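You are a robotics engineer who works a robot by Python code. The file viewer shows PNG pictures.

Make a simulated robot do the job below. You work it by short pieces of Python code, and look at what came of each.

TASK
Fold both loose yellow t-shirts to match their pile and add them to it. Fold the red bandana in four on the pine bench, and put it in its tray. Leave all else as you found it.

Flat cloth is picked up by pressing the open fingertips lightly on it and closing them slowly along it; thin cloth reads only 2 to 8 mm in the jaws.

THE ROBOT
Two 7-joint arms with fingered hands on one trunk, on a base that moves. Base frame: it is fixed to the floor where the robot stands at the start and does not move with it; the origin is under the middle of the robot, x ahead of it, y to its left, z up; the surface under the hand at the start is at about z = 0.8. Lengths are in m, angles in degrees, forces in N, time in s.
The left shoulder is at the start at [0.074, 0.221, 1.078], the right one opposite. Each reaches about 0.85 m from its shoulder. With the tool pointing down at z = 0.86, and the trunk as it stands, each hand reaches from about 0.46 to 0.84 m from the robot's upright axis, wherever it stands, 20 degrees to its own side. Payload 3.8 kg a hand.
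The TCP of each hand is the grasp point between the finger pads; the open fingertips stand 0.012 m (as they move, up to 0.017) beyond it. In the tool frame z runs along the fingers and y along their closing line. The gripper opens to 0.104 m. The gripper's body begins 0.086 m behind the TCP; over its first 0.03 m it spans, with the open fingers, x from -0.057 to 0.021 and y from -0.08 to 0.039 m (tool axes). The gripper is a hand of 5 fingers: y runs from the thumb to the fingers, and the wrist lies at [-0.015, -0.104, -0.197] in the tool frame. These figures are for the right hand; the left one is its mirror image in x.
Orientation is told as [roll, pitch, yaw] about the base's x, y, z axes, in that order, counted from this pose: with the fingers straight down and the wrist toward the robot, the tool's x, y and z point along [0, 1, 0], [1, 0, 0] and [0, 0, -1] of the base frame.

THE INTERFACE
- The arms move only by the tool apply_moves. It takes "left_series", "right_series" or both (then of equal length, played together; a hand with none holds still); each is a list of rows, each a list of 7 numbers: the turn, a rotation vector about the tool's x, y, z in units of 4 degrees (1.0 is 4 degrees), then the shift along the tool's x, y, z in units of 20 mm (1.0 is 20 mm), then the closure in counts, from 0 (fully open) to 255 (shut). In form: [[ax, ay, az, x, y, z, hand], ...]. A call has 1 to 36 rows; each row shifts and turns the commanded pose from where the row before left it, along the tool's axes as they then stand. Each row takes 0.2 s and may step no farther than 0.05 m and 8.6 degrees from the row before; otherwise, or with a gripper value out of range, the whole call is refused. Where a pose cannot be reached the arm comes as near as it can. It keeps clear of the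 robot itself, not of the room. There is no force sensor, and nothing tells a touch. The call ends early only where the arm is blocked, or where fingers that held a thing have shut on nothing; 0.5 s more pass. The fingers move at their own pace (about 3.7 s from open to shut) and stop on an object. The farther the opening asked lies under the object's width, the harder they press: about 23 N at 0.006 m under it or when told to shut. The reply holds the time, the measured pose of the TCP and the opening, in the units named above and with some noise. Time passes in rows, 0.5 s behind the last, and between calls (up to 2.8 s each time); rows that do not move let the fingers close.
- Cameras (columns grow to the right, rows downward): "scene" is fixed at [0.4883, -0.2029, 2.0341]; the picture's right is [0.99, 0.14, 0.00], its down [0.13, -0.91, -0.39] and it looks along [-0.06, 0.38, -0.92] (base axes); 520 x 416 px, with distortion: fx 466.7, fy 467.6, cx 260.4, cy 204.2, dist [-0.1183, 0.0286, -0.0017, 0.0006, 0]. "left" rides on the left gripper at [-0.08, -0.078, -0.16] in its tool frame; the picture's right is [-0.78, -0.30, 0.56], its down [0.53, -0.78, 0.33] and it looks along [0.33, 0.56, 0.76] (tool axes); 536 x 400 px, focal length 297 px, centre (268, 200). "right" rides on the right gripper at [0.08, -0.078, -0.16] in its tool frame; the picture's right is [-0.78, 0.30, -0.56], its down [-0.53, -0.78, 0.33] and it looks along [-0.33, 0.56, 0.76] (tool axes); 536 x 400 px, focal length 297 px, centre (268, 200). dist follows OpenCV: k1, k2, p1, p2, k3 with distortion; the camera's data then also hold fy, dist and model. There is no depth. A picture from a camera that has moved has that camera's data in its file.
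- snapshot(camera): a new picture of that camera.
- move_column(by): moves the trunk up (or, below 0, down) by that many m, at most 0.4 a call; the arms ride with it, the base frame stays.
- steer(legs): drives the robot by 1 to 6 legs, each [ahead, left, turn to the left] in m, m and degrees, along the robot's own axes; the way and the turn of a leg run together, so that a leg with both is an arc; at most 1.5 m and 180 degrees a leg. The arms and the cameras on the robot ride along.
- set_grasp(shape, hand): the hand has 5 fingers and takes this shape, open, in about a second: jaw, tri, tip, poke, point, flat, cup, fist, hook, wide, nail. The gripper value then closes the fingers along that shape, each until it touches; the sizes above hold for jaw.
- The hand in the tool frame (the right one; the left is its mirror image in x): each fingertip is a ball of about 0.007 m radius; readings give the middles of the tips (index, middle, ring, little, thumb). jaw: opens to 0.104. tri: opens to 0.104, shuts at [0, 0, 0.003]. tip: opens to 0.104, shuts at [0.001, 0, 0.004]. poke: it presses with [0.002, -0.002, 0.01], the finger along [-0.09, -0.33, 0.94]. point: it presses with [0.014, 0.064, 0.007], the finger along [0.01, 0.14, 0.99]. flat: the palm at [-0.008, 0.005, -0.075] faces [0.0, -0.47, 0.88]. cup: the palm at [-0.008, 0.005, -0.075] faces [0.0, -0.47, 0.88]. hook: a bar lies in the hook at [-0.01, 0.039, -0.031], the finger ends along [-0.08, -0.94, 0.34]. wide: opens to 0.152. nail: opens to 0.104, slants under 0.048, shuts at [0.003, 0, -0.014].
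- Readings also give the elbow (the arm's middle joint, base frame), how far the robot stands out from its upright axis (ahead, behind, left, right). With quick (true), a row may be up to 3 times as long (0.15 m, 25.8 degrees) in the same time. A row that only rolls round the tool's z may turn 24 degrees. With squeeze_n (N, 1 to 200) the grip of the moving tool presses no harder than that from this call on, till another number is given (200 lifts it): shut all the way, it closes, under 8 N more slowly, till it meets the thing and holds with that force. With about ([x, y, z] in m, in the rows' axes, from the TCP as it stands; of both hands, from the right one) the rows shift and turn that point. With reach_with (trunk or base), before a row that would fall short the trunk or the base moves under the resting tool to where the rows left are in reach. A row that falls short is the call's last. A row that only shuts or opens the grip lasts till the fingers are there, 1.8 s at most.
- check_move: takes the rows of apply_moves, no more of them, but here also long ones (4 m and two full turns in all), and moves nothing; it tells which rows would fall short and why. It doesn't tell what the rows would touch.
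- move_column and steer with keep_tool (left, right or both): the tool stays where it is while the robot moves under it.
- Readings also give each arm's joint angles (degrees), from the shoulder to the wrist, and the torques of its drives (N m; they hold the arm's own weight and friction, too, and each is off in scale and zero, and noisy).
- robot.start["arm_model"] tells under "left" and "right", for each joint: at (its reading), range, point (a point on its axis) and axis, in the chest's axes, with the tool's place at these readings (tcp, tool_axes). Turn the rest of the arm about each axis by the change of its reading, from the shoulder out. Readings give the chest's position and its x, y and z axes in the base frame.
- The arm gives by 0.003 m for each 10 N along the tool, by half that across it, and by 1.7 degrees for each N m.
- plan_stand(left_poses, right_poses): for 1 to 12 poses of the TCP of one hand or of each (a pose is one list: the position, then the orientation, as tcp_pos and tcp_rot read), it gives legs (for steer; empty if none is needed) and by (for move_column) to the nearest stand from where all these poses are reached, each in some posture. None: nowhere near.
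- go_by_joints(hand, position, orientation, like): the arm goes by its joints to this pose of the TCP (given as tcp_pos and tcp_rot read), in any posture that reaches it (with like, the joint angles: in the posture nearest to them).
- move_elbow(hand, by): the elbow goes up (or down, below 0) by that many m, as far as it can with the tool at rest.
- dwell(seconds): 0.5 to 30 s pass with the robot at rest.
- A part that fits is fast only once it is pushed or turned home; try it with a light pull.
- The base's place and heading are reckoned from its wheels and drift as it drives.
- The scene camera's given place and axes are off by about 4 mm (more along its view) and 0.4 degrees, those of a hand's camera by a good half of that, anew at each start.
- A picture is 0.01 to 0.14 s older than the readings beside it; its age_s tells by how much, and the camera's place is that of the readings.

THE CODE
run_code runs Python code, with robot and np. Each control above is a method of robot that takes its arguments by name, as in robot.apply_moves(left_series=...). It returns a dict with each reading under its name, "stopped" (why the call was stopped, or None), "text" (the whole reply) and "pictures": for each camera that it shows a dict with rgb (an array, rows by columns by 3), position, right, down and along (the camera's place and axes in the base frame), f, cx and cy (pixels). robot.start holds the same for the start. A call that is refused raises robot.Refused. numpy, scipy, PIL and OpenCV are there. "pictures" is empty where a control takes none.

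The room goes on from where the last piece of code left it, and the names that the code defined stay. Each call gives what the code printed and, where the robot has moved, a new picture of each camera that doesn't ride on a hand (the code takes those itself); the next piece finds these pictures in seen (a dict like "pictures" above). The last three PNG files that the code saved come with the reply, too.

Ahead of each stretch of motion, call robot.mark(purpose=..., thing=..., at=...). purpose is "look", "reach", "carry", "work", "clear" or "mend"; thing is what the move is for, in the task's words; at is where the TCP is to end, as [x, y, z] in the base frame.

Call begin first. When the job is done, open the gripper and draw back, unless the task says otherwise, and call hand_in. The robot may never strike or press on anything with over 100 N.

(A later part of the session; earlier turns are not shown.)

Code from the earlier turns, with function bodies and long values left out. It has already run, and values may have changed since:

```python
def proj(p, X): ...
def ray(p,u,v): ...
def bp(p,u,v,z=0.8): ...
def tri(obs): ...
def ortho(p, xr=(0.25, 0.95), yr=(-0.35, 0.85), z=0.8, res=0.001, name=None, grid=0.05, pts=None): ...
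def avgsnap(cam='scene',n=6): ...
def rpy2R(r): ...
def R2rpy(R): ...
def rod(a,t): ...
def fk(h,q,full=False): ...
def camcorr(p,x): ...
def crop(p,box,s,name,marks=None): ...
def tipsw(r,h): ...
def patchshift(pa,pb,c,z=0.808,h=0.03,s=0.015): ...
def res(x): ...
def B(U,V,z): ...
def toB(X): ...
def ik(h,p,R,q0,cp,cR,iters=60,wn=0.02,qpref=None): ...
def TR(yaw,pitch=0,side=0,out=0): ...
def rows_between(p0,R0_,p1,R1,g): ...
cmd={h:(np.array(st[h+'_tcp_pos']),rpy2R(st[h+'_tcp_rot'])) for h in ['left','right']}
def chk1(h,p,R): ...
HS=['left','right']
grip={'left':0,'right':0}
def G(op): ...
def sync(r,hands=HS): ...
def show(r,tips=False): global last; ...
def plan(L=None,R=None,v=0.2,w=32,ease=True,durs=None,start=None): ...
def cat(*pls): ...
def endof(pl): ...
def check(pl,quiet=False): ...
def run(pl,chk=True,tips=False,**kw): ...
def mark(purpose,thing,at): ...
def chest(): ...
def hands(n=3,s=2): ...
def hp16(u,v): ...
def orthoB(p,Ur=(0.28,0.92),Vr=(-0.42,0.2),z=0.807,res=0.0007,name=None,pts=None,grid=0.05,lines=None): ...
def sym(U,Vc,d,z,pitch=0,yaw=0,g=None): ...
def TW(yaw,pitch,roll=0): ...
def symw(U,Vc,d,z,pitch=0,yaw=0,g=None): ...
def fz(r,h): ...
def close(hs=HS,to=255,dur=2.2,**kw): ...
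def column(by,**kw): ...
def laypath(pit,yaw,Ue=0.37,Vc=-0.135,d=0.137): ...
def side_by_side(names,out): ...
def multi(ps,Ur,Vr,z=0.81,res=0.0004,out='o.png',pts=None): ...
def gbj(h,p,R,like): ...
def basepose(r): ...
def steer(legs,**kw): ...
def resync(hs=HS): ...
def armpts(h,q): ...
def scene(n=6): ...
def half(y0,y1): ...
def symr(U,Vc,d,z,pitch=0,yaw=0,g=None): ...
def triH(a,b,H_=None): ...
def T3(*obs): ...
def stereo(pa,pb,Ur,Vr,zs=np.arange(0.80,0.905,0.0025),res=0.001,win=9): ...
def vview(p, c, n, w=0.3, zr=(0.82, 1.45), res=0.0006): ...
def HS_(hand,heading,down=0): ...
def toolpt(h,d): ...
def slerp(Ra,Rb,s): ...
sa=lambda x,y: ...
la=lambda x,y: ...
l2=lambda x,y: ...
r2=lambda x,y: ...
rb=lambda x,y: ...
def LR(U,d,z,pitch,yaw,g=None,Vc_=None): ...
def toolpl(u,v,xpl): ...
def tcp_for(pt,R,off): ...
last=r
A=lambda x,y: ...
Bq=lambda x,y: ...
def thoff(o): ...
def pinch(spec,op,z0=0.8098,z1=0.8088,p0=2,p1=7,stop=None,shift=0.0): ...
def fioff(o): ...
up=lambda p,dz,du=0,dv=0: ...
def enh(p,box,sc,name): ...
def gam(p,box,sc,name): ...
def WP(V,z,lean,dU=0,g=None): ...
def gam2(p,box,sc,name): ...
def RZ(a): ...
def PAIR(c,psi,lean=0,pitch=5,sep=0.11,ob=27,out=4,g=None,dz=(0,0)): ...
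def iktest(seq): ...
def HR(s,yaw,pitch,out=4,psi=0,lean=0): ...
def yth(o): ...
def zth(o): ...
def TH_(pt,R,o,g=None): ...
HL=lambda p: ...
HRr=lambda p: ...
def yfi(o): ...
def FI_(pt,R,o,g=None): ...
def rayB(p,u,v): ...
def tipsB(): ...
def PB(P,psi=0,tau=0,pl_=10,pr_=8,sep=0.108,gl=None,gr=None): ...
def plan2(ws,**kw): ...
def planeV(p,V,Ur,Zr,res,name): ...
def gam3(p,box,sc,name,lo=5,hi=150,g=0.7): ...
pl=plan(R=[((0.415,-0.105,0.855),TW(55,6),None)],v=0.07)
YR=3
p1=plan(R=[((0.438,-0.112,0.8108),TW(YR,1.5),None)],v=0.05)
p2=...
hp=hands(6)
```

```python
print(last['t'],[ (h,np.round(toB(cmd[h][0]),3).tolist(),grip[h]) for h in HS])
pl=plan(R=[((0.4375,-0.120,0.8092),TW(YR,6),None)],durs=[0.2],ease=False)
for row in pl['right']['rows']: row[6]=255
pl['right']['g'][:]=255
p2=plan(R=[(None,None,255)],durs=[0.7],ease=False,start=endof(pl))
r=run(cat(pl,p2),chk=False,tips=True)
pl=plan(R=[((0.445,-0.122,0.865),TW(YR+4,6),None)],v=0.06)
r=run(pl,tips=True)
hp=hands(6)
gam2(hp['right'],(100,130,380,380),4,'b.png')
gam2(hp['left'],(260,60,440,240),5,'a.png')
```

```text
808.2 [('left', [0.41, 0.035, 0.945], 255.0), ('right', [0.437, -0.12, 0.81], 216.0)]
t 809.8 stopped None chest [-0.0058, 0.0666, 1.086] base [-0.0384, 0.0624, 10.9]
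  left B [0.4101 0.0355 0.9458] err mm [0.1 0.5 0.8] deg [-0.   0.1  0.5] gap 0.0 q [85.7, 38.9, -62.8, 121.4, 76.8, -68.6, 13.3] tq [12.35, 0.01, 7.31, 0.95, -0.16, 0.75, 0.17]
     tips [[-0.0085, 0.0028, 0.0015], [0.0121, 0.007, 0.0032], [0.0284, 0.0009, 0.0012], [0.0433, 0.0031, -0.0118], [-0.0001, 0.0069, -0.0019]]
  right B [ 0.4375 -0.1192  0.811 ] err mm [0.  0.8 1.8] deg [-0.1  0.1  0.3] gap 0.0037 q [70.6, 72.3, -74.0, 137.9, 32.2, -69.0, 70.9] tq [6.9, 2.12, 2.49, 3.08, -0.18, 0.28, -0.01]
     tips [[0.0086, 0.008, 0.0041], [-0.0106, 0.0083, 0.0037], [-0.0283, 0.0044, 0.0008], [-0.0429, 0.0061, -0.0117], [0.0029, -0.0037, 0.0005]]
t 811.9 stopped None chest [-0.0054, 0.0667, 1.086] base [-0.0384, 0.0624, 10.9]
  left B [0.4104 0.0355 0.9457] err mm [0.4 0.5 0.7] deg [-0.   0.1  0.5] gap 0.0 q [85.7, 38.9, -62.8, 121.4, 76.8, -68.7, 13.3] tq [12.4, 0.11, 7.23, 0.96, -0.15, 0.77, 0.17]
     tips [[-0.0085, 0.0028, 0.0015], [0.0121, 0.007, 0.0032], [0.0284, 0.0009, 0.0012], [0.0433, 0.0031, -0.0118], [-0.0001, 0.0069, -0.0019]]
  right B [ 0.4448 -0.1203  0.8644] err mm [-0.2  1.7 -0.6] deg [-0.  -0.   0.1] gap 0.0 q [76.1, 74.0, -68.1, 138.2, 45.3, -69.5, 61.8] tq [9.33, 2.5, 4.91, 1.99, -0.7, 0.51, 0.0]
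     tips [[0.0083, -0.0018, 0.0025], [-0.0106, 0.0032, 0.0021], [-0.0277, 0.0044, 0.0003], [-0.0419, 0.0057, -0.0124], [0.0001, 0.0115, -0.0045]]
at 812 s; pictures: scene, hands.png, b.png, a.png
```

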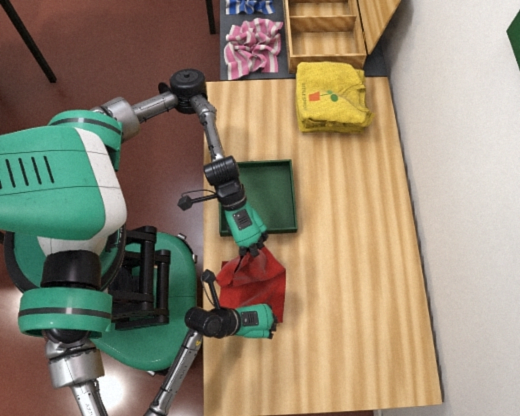

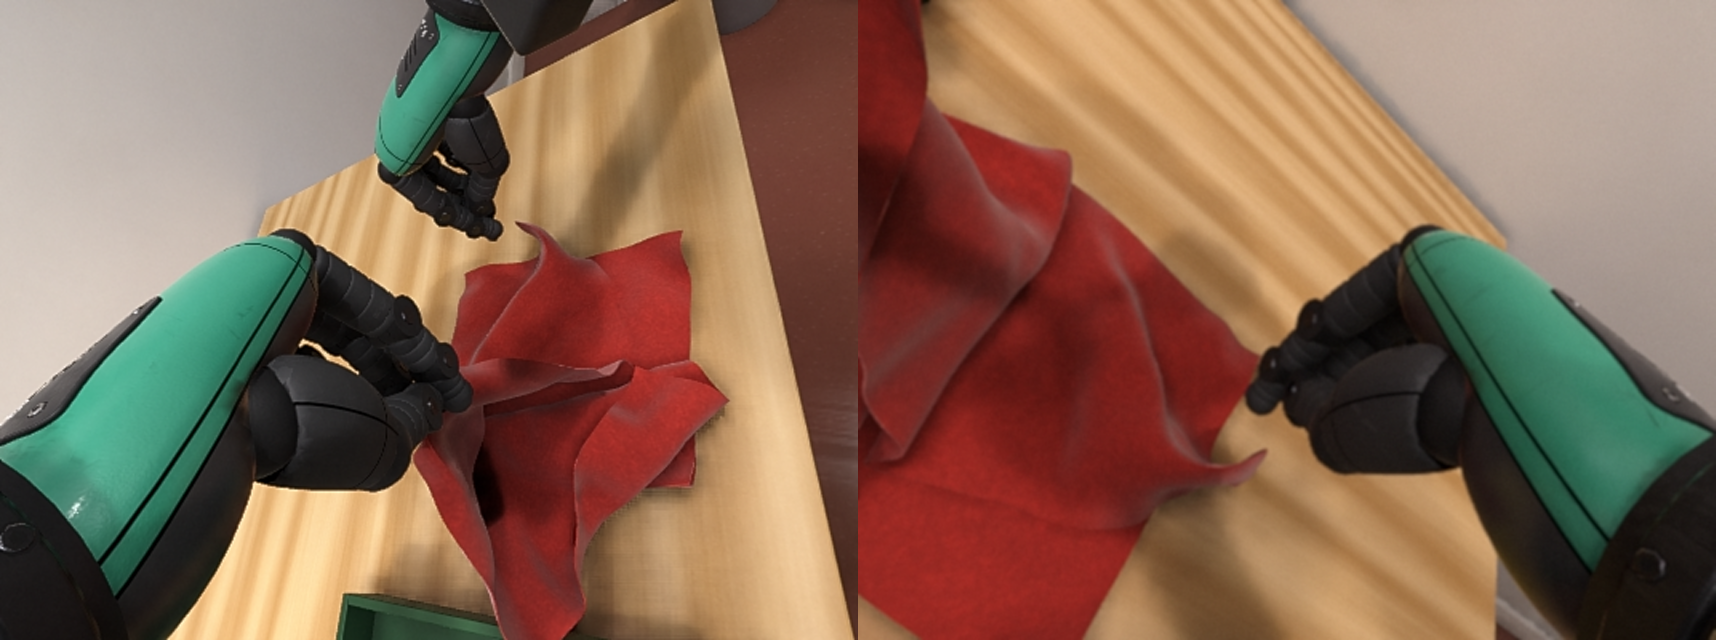

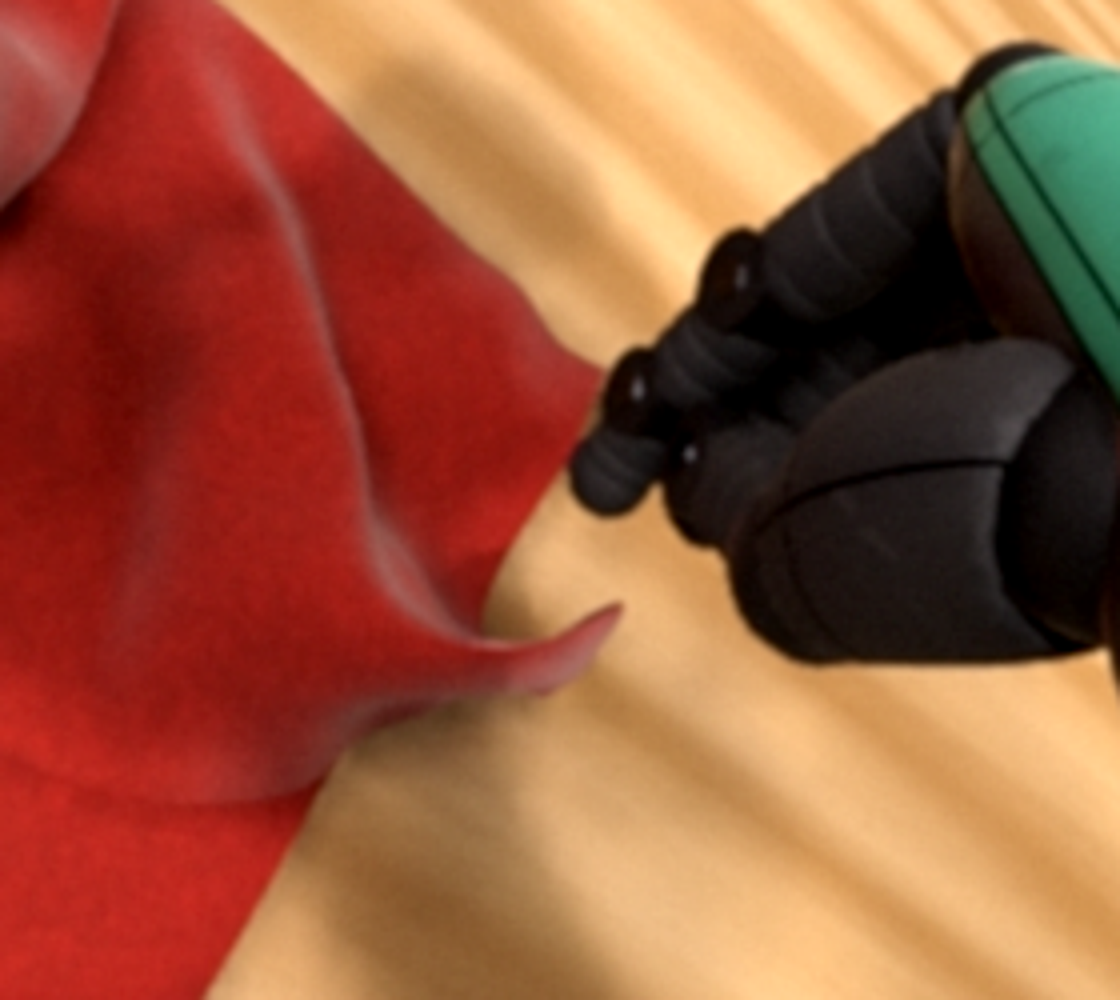

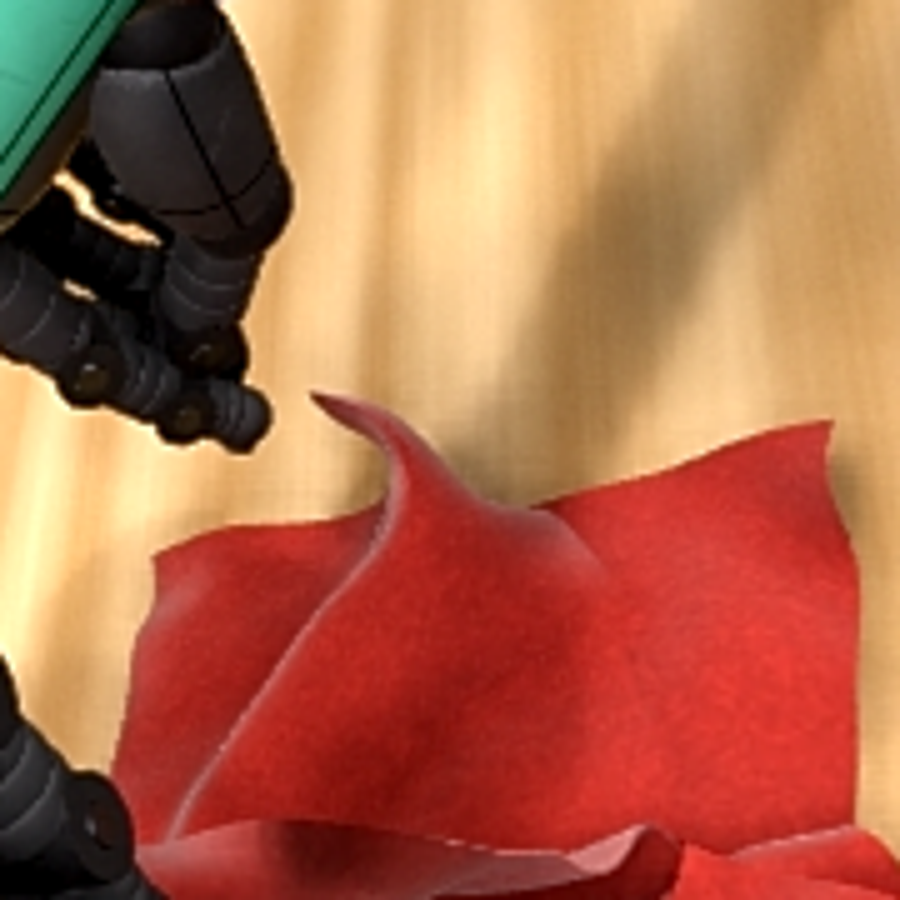

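```python
hp=hands(10)
print('tip',T3((hp['right'],255.5,280.75),(hp['left'],322.4,139)))
print('mid',T3((hp['right'],100+505/4,130+648/4),(hp['left'],260+400/5,60+450/5)))
print('side',T3((hp['right'],100+548/4,130+692/4),(hp['left'],260+385/5,60+412/5)))
ps=scene(8); orthoB(ps,(0.30,0.60),(-0.20,0.12),z=0.808,res=0.0004,name='s.png')
multi([hp['left'],hp['right']],(0.34,0.54),(-0.17,0.0),z=0.825,res=0.0003)
gam3(hp['left'],(230,190,380,330),6,'a.png',hi=190)
```

```text
tip (array([ 0.428, -0.123,  0.859]), [(np.float64(-2.6), np.float64(3.4)), (np.float64(-2.3), np.float64(-0.2))])
mid (array([ 0.417, -0.115,  0.842]), [(np.float64(-4.3), np.float64(6.1)), (np.float64(-4.1), np.float64(-0.0))])
side (array([ 0.418, -0.126,  0.842]), [(np.float64(-1.6), np.float64(2.7)), (np.float64(-1.7), np.float64(0.1))])
at 812 s; pictures: s.png, o.png, a.png
```

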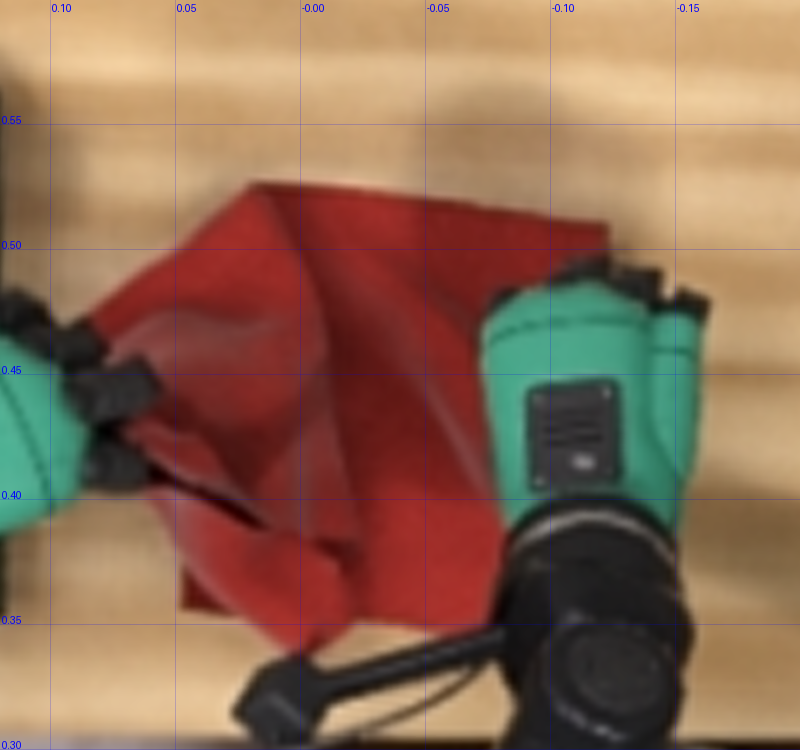

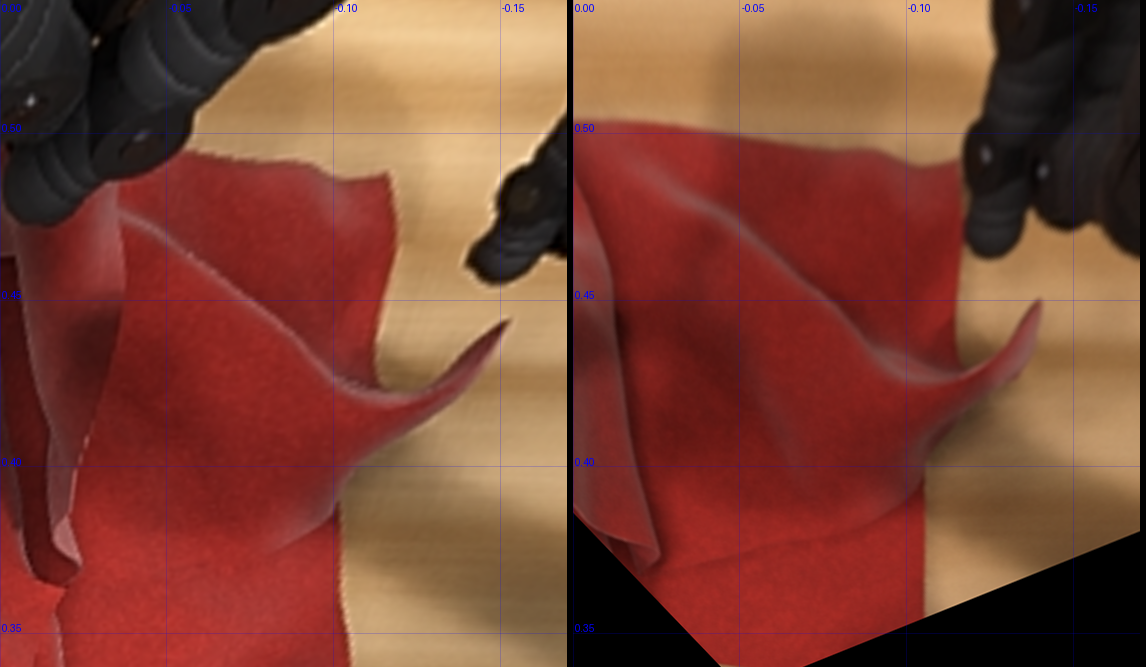

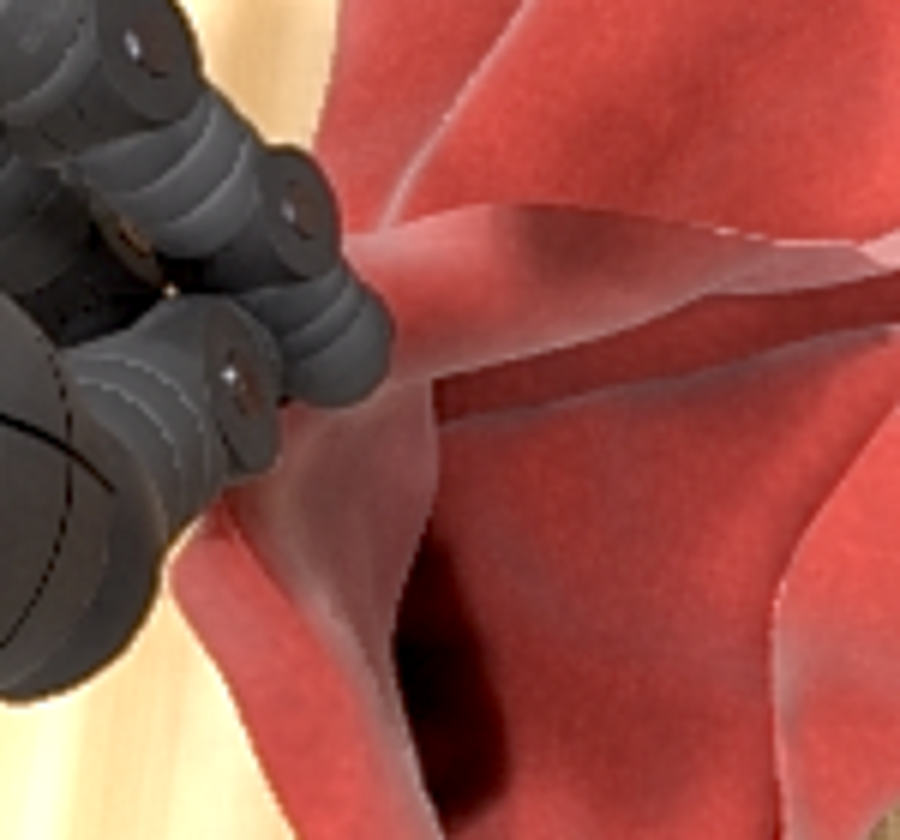

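```python
pl=plan(R=[((0.452,-0.135,0.895),TW(YR+6,6),None)],v=0.06)
r=run(pl,tips=True)
hp=hands(6)
gam2(hp['right'],(100,130,380,380),4,'b.png')
gam2(hp['left'],(240,40,440,240),5,'a.png')
```

```text
t 812.5 stopped stopped in row 2 (right hand): the held thing left the tool; the commanded pose is now the measured one chest [-0.0054, 0.0667, 1.086] base [-0.0384, 0.0624, 10.9]
  left B [0.4104 0.0355 0.9457] err mm [0.4 0.5 0.7] deg [-0.   0.1  0.4] gap 0.0 q [85.7, 38.9, -62.8, 121.4, 76.8, -68.7, 13.3] tq [12.39, 0.03, 7.3, 1.03, -0.17, 0.78, 0.17]
     tips [[-0.0085, 0.0028, 0.0015], [0.0121, 0.007, 0.0032], [0.0284, 0.0009, 0.0012], [0.0433, 0.0031, -0.0118], [-0.0001, 0.0069, -0.0019]]
  right B [ 0.4452 -0.1214  0.8661] err mm [ -6.8  13.6 -28.9] deg [ 0.1 -0.2  2. ] gap 0.0 q [76.2, 74.2, -67.8, 138.2, 45.8, -69.5, 61.5] tq [9.35, 2.59, 4.87, 2.14, -0.69, 0.34, -0.01]
     tips [[0.0089, 0.0007, 0.001], [-0.0123, 0.0039, 0.003], [-0.0277, 0.0044, 0.0003], [-0.0419, 0.0057, -0.0124], [-0.0013, 0.0109, -0.0024]]
t: 812.5
left_tcp_pos: [0.3966, 0.1115, 0.9457]
left_tcp_rot: [0.1, -6.0, -54.6]
left_finger_gap: 0.0
left_shape: jaw
left_fingertips: [[-0.0085, 0.0028, 0.0015], [0.0121, 0.007, 0.0032], [0.0284, 0.0009, 0.0012], [0.0433, 0.0031, -0.0118], [-0.0001, 0.0069, -0.0019]]
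left_joint angles: [85.7, 38.9, -62.8, 121.4, 76.8, -68.7, 13.3]
left_joint torques: [12.39, 0.03, 7.3, 1.03, -0.17, 0.78, 0.17]
left_elbow: [0.193, 0.496, 1.0179]
right_tcp_pos: [0.46, -0.0362, 0.8661]
right_tcp_rot: [0.0, -5.9, 17.7]
right_finger_gap: 0.0
right_shape: jaw
right_fingertips: [[0.0089, 0.0007, 0.001], [-0.0123, 0.0039, 0.003], [-0.0277, 0.0044, 0.0003], [-0.0419, 0.0057, -0.0124], [-0.0013, 0.0109, -0.0024]]
right_joint angles: [76.2, 74.2, -67.8, 138.2, 45.8, -69.5, 61.5]
right_joint torques: [9.35, 2.59, 4.87, 2.14, -0.69, 0.34, -0.01]
right_elbow: [0.223, -0.3932, 1.0401]
right joints allow a turn about the tool's z of: [110.0, -230.0]
trunk travel left (down, up): [-0.163, 0.294]
robot x, y, heading: [-0.0384, 0.0624, 10.9]
stands out: [0.52, 0.33, 0.45, 0.56]
chest position: [-0.0054, 0.0667, 1.086]
chest axes: [[0.9575, 0.1822, -0.2238], [-0.1869, 0.9824, 0.0001], [0.2198, 0.0417, 0.9746]]
stopped in row 2 (right hand): the held thing left the tool; the commanded pose is now the measured one
Traceback (most recent call last):
  File "code290", line 2, in <module>
    r=run(pl,tips=True)
  File "code8", line 74, in run
    show(r,tips); print(r['text']); sync(r,hs); raise RuntimeError('stopped')
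                                                ^^^^^^^^^^^^^^^^^^^^^^^^^^^^^
RuntimeError: stopped
at 812 s; pictures: scene
```

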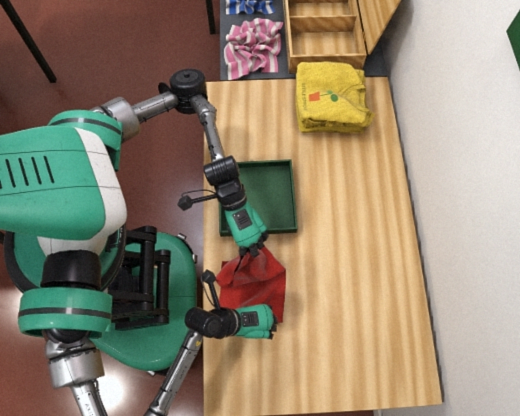

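```python
hp2=hands(10)
print(np.abs(hp2['left']['rgb'].astype(int)-hp['left']['rgb']).mean())
gam2(hp2['right'],(100,130,380,380),4,'b.png')
gam2(hp2['left'],(240,40,440,240),5,'a.png')
```

```text
3.040673196517413
at 812 s; pictures: hands.png, b.png, a.png
```

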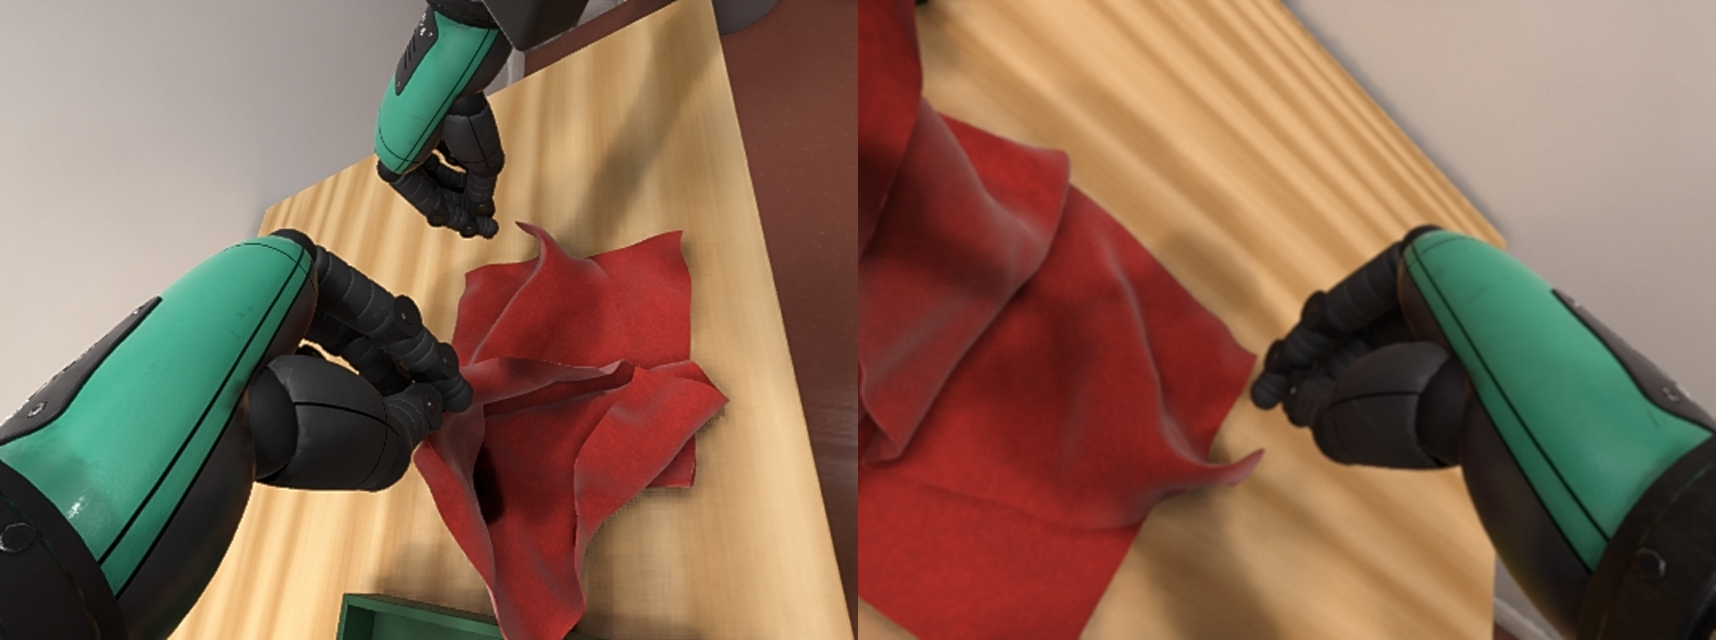

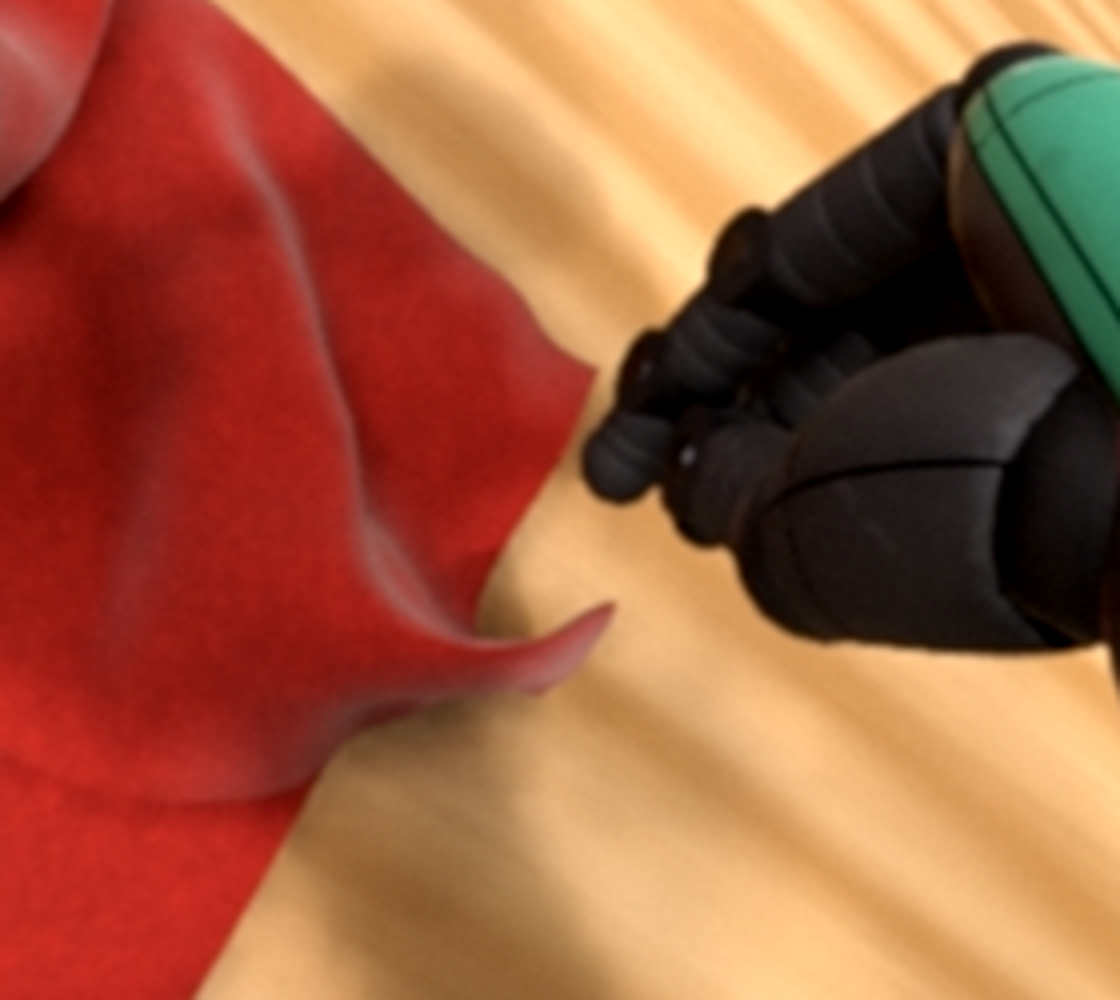

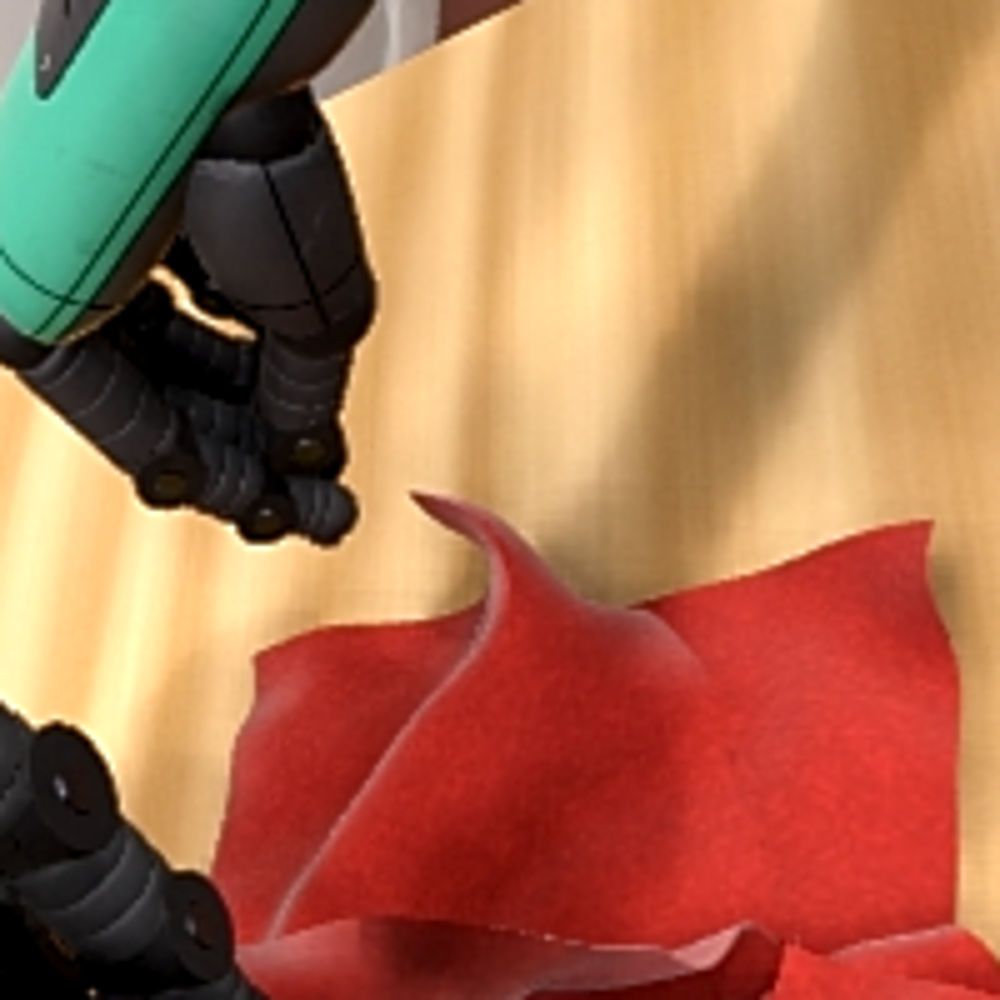

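```python
def campose(h,tcp,R):
    p=hp2[h]; Rc=rpy2R(last[h+'_tcp_rot']); t=np.array(last[h+'_tcp_pos']); q=dict(p)
    q['position']=B(*tcp)+R@Rc.T@(p['position']-t)
    for k in ('right','down','along'): q[k]=R@Rc.T@p[k]
    return q
def proj(p,X):
    d=B(*X)-p['position']; return np.round([p['cx']+p['f']*(d@p['right'])/(d@p['along']),p['cy']+p['f']*(d@p['down'])/(d@p['along'])],1)
q=campose('right',(0.4148,-0.1033,0.8544),TW(55,6))
for X in [(0.4038,0.0293,0.9446),(0.4244,0.0339,0.9434),(0.413,0.0294,0.9484),(0.4366,0.0464,0.9447)]: print(proj(q,X))
for nm,px in dict(tip=(307.5,13.75),left=(160,20),top=(230,0)).items():
    o,d=rayB(q,*px); print(nm,[np.round(o+d*(v-o[1])/d[1],3).tolist() for v in (0.0,0.03,0.06,0.09)])
print([proj(hp2['right'],X).tolist() for X in [(0.4038,0.0293,0.9446),(0.4244,0.0339,0.9434),(0.41,0.03,0.90)]])
ps=scene(16); gam2(ps,(205,225,305,325),10,'s.png')
gam3(hp2['right'],(0,0,160,320),4,'b.png',hi=190)
gam3(hp2['left'],(220,190,480,400),4,'a.png',hi=190)
```

```text
[281.6 -18.6]
[303.6  -5.4]
[297.8 -17.1]
[312.4 -11.9]
tip [[0.407, 0.0, 0.949], [0.433, 0.03, 0.937], [0.458, 0.06, 0.924], [0.483, 0.09, 0.912]]
left [[0.342, 0.0, 0.915], [0.353, 0.03, 0.894], [0.364, 0.06, 0.874], [0.374, 0.09, 0.853]]
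top [[0.367, 0.0, 0.937], [0.383, 0.03, 0.922], [0.4, 0.06, 0.907], [0.416, 0.09, 0.892]]
[[-79.9, -57.7], [-15.0, -73.4], [-33.1, 66.7]]
at 812 s; pictures: s.png, b.png, a.png
```

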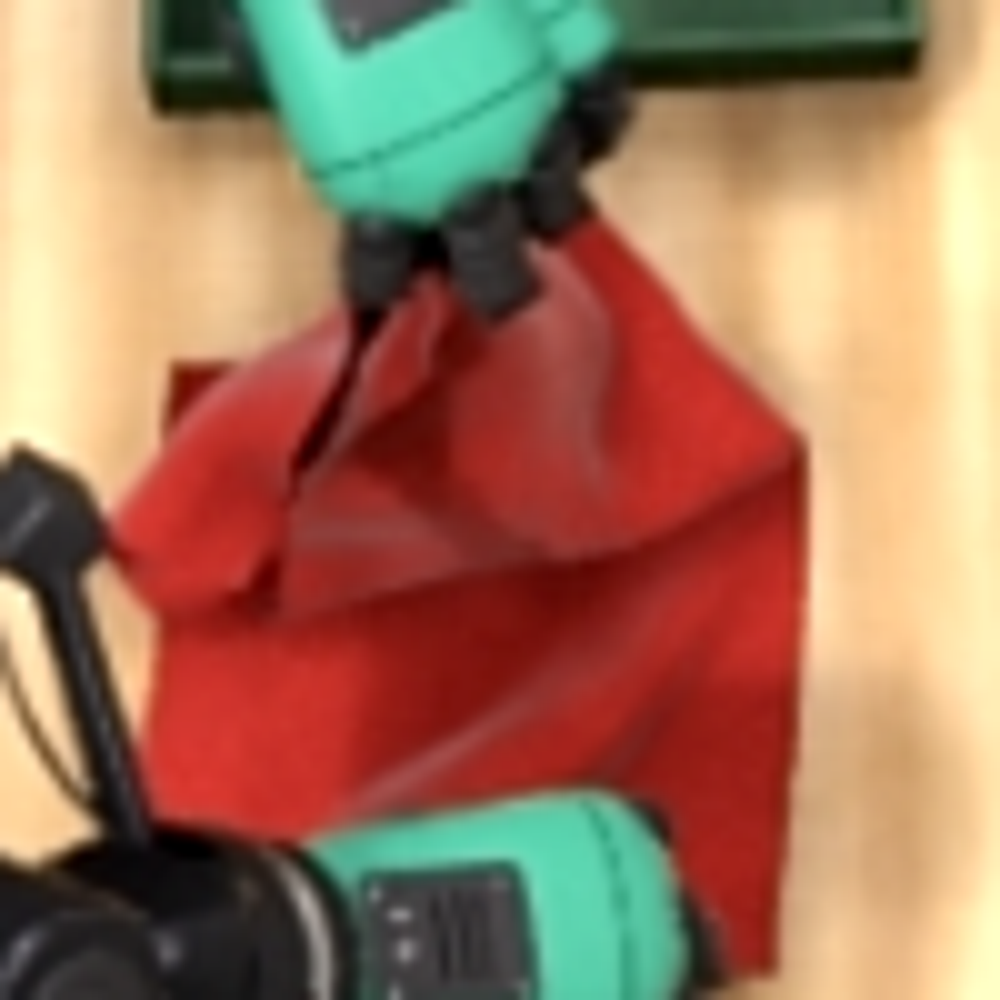

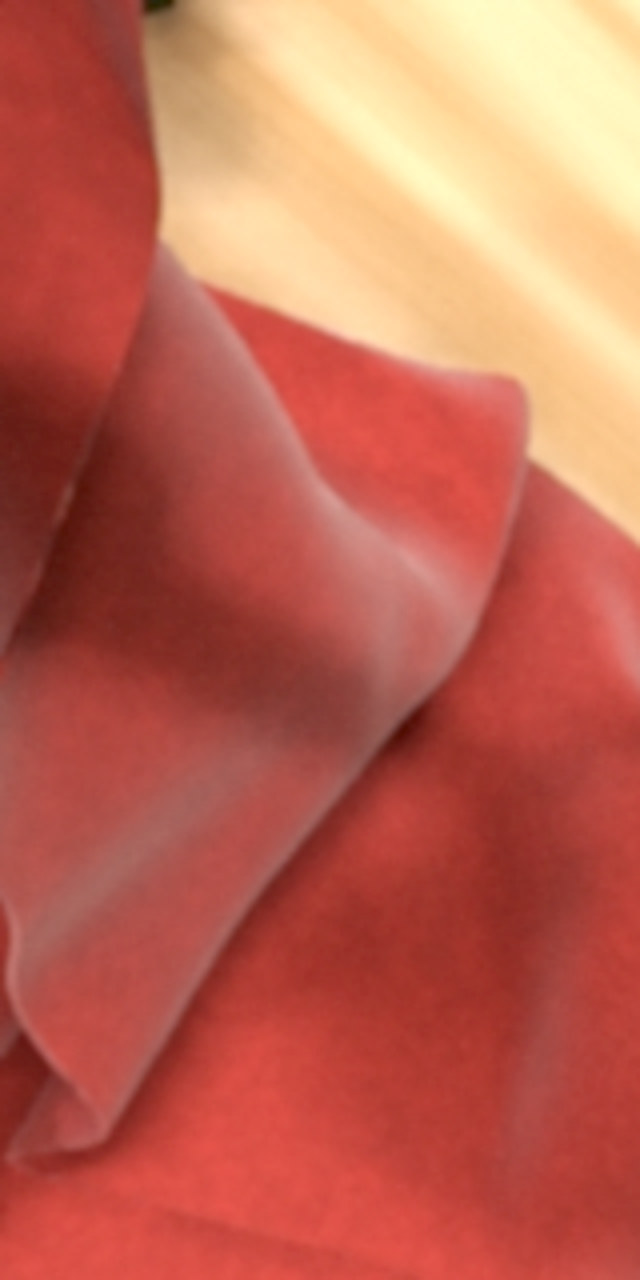

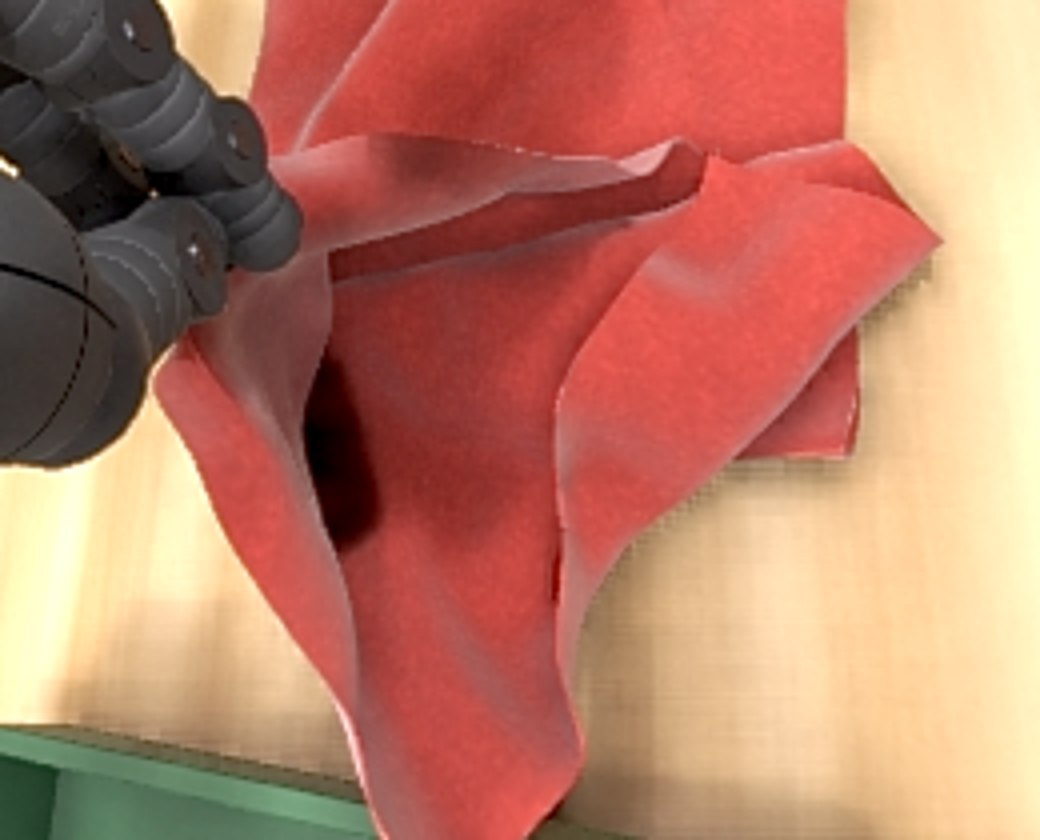

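```python
print(last['t'],[ (h,np.round(toB(cmd[h][0]),3).tolist(),grip[h]) for h in HS])
grip['right']=255
mark('mend','red bandana',(0.419,-0.116,0.835))
p1=plan(R=[((0.436,-0.119,0.880),TW(6,4),G(0.02)),((0.422,-0.117,0.872),TW(6,3),G(0.036)),((0.420,-0.116,0.836),TW(6,3),None)],v=0.06)
if check(p1):
    r=run(p1,tips=True); tipsB()
    hp=hands(6)
    gam2(hp['right'],(150,150,370,350),5,'b.png')
    gam2(hp['left'],(260,70,420,220),6,'a.png')
```

```text
812.5 [('left', [0.41, 0.035, 0.945], 255.0), ('right', [0.445, -0.121, 0.866], 255.0)]
check 12 rows: every row is in reach
t 815.3 stopped None chest [-0.0054, 0.0667, 1.086] base [-0.0384, 0.0624, 10.9]
  left B [0.4105 0.0356 0.9457] err mm [0.5 0.6 0.7] deg [-0.   0.1  0.4] gap 0.0 q [85.7, 38.9, -62.8, 121.4, 76.8, -68.7, 13.3] tq [12.44, -0.01, 7.32, 0.91, -0.16, 0.76, 0.15]
     tips [[-0.0085, 0.0028, 0.0015], [0.0121, 0.007, 0.0032], [0.0284, 0.0009, 0.0012], [0.0433, 0.0031, -0.0118], [-0.0001, 0.0069, -0.0019]]
  right B [ 0.4201 -0.1159  0.8358] err mm [ 0.1  0.1 -0.2] deg [-0.1  0.  -0.1] gap 0.0359 q [72.2, 74.3, -69.6, 140.8, 42.0, -70.7, 65.0] tq [8.36, 2.93, 4.47, 2.62, -0.82, 0.46, 0.02]
     tips [[0.0058, 0.0247, 0.0045], [-0.0109, 0.025, 0.0038], [-0.0286, 0.025, -0.0002], [-0.0427, 0.0267, -0.0124], [0.0003, -0.0261, 0.0035]]
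left [[0.404, 0.0294, 0.9445], [0.4245, 0.034, 0.9433], [0.4367, 0.0465, 0.9446], [0.4506, 0.052, 0.9578], [0.4131, 0.0295, 0.9483]]
right [[0.4442, -0.1074, 0.8326], [0.4462, -0.124, 0.8334], [0.4479, -0.1416, 0.8374], [0.4505, -0.1555, 0.8496], [0.3943, -0.1183, 0.8309]]
at 815 s; pictures: scene, hands.png, b.png, a.png
```

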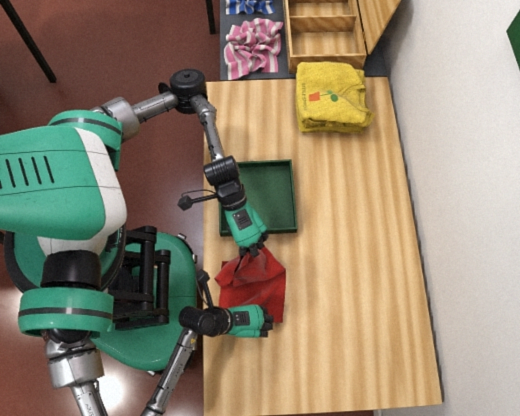

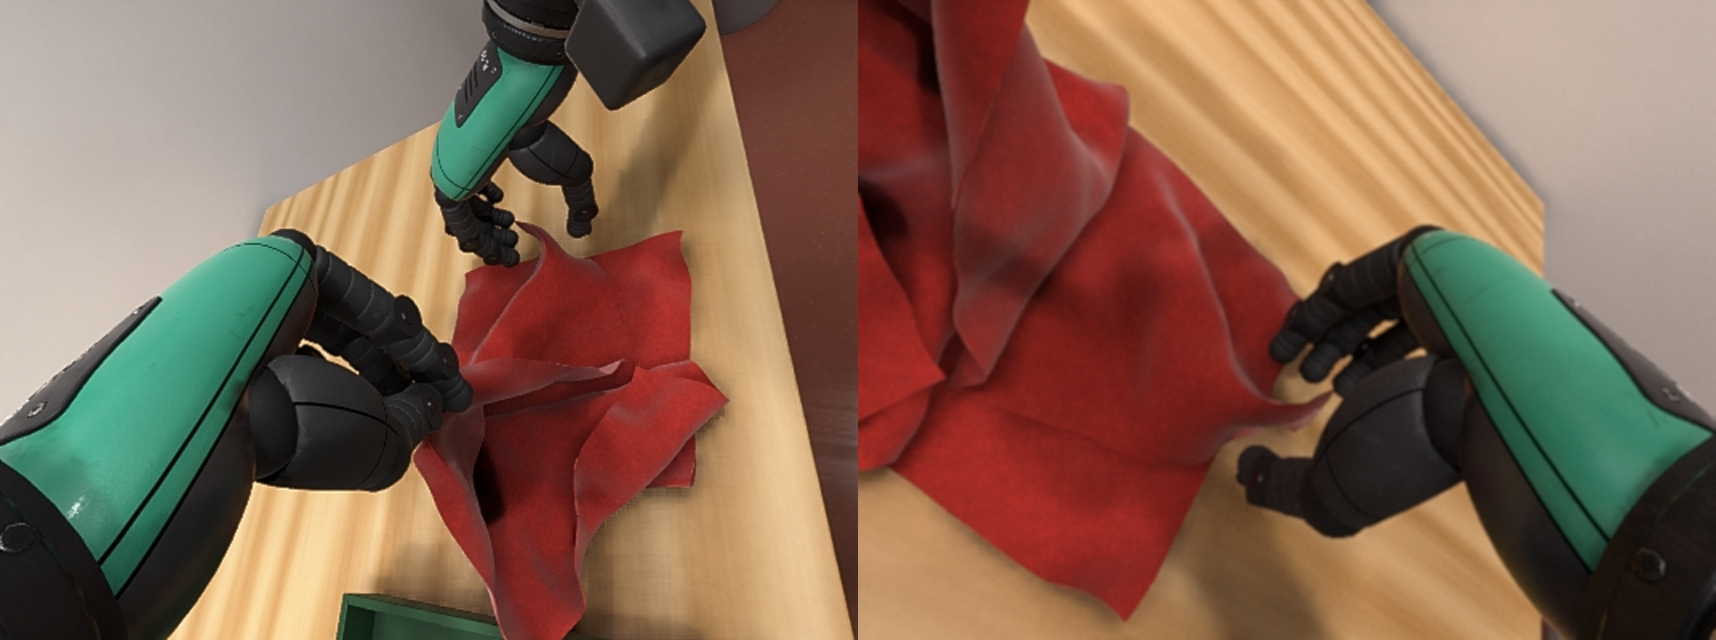

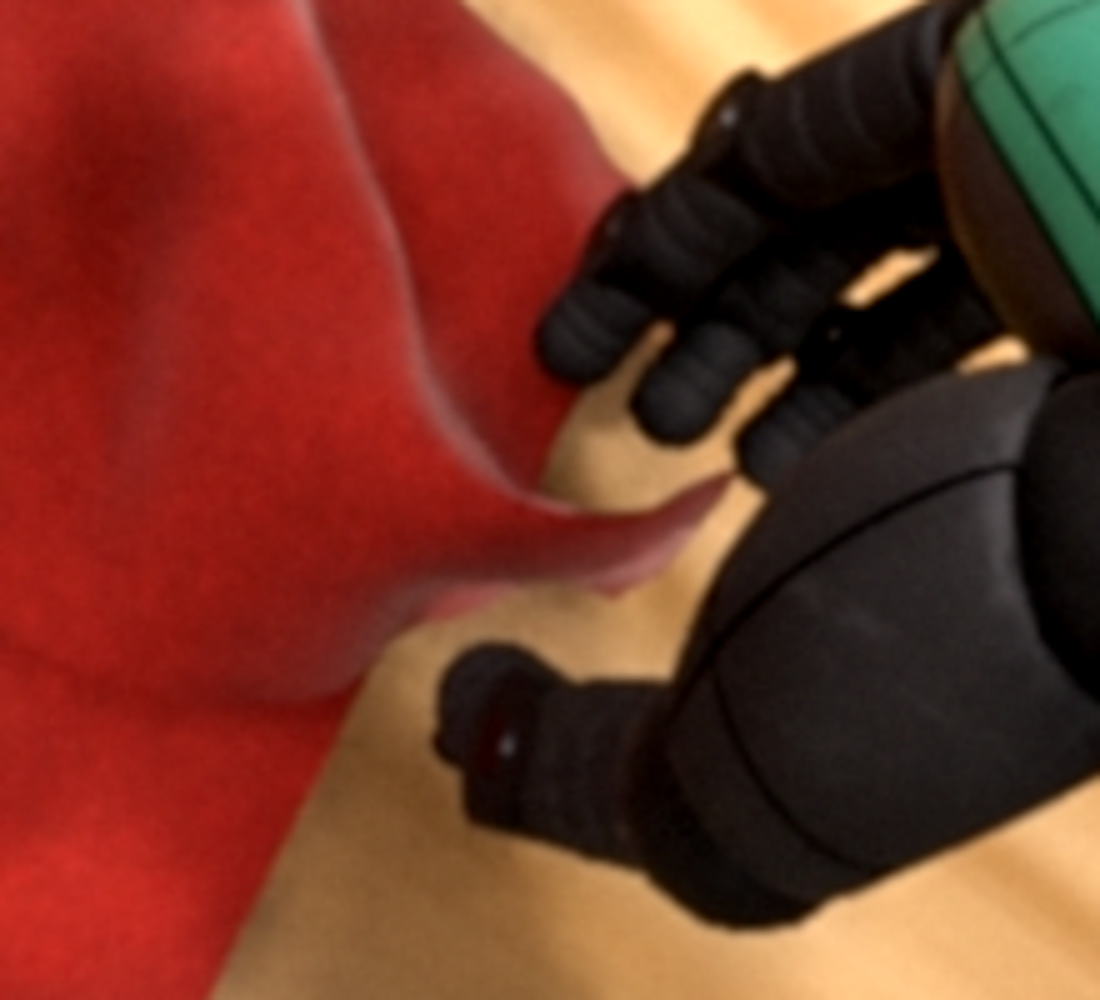

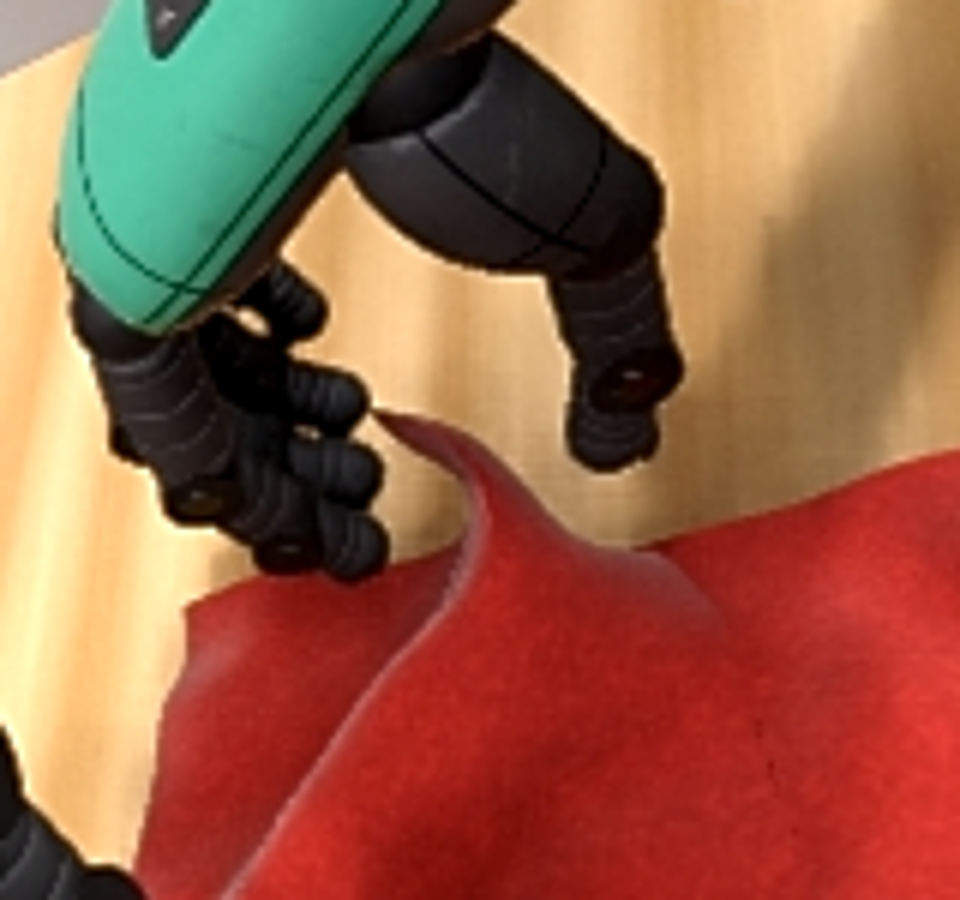

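```python
print('tip',T3((hp2['right'],253.5,280.75),(hp['right'],297,244.4)))
print('side',T3((hp2['right'],100+540/4,130+692/4),(hp['right'],150+612/5,150+596/5)))
print('crest',T3((hp2['right'],100+490/4,130+645/4),(hp['right'],150+560/5,150+510/5)))
print('tip3',T3((hp2['right'],253.5,280.75),(hp['right'],297,244.4),(hp['left'],260+372/6,70+410/6)))
```

```text
tip (array([ 0.442, -0.133,  0.84 ]), [(np.float64(-85.9), np.float64(-113.2)), (np.float64(-85.8), np.float64(-33.2))])
side (array([ 0.441, -0.146,  0.795]), [(np.float64(-72.5), np.float64(-140.5)), (np.float64(-72.1), np.float64(-68.9))])
crest (array([ 0.433, -0.122,  0.818]), [(np.float64(-85.2), np.float64(-154.0)), (np.float64(-82.7), np.float64(-72.7))])
tip3 (array([ 0.428, -0.123,  0.859]), [(np.float64(-99.1), np.float64(-126.4)), (np.float64(-94.0), np.float64(-41.4)), (np.float64(-18.1), np.float64(165.6))])
at 815 s; pictures: none, as the robot has not moved
```

```python
import linecache,re
src=None
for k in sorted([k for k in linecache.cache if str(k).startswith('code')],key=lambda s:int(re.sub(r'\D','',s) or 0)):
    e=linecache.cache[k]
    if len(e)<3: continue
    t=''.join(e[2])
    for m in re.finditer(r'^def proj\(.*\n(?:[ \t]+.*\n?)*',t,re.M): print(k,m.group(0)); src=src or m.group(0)
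```

```text
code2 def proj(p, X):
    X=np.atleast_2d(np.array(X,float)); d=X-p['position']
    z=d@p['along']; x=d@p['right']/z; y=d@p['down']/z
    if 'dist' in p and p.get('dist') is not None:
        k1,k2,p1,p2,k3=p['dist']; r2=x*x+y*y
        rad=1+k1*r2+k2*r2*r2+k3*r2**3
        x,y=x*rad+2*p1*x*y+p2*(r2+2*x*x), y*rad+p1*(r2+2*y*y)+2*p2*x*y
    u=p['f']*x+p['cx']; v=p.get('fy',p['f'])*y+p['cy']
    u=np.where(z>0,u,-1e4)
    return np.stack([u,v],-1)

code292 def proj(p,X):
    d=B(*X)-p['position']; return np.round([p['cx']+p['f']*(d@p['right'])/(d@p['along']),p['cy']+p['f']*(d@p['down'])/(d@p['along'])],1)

at 815 s; pictures: none, as the robot has not moved
```

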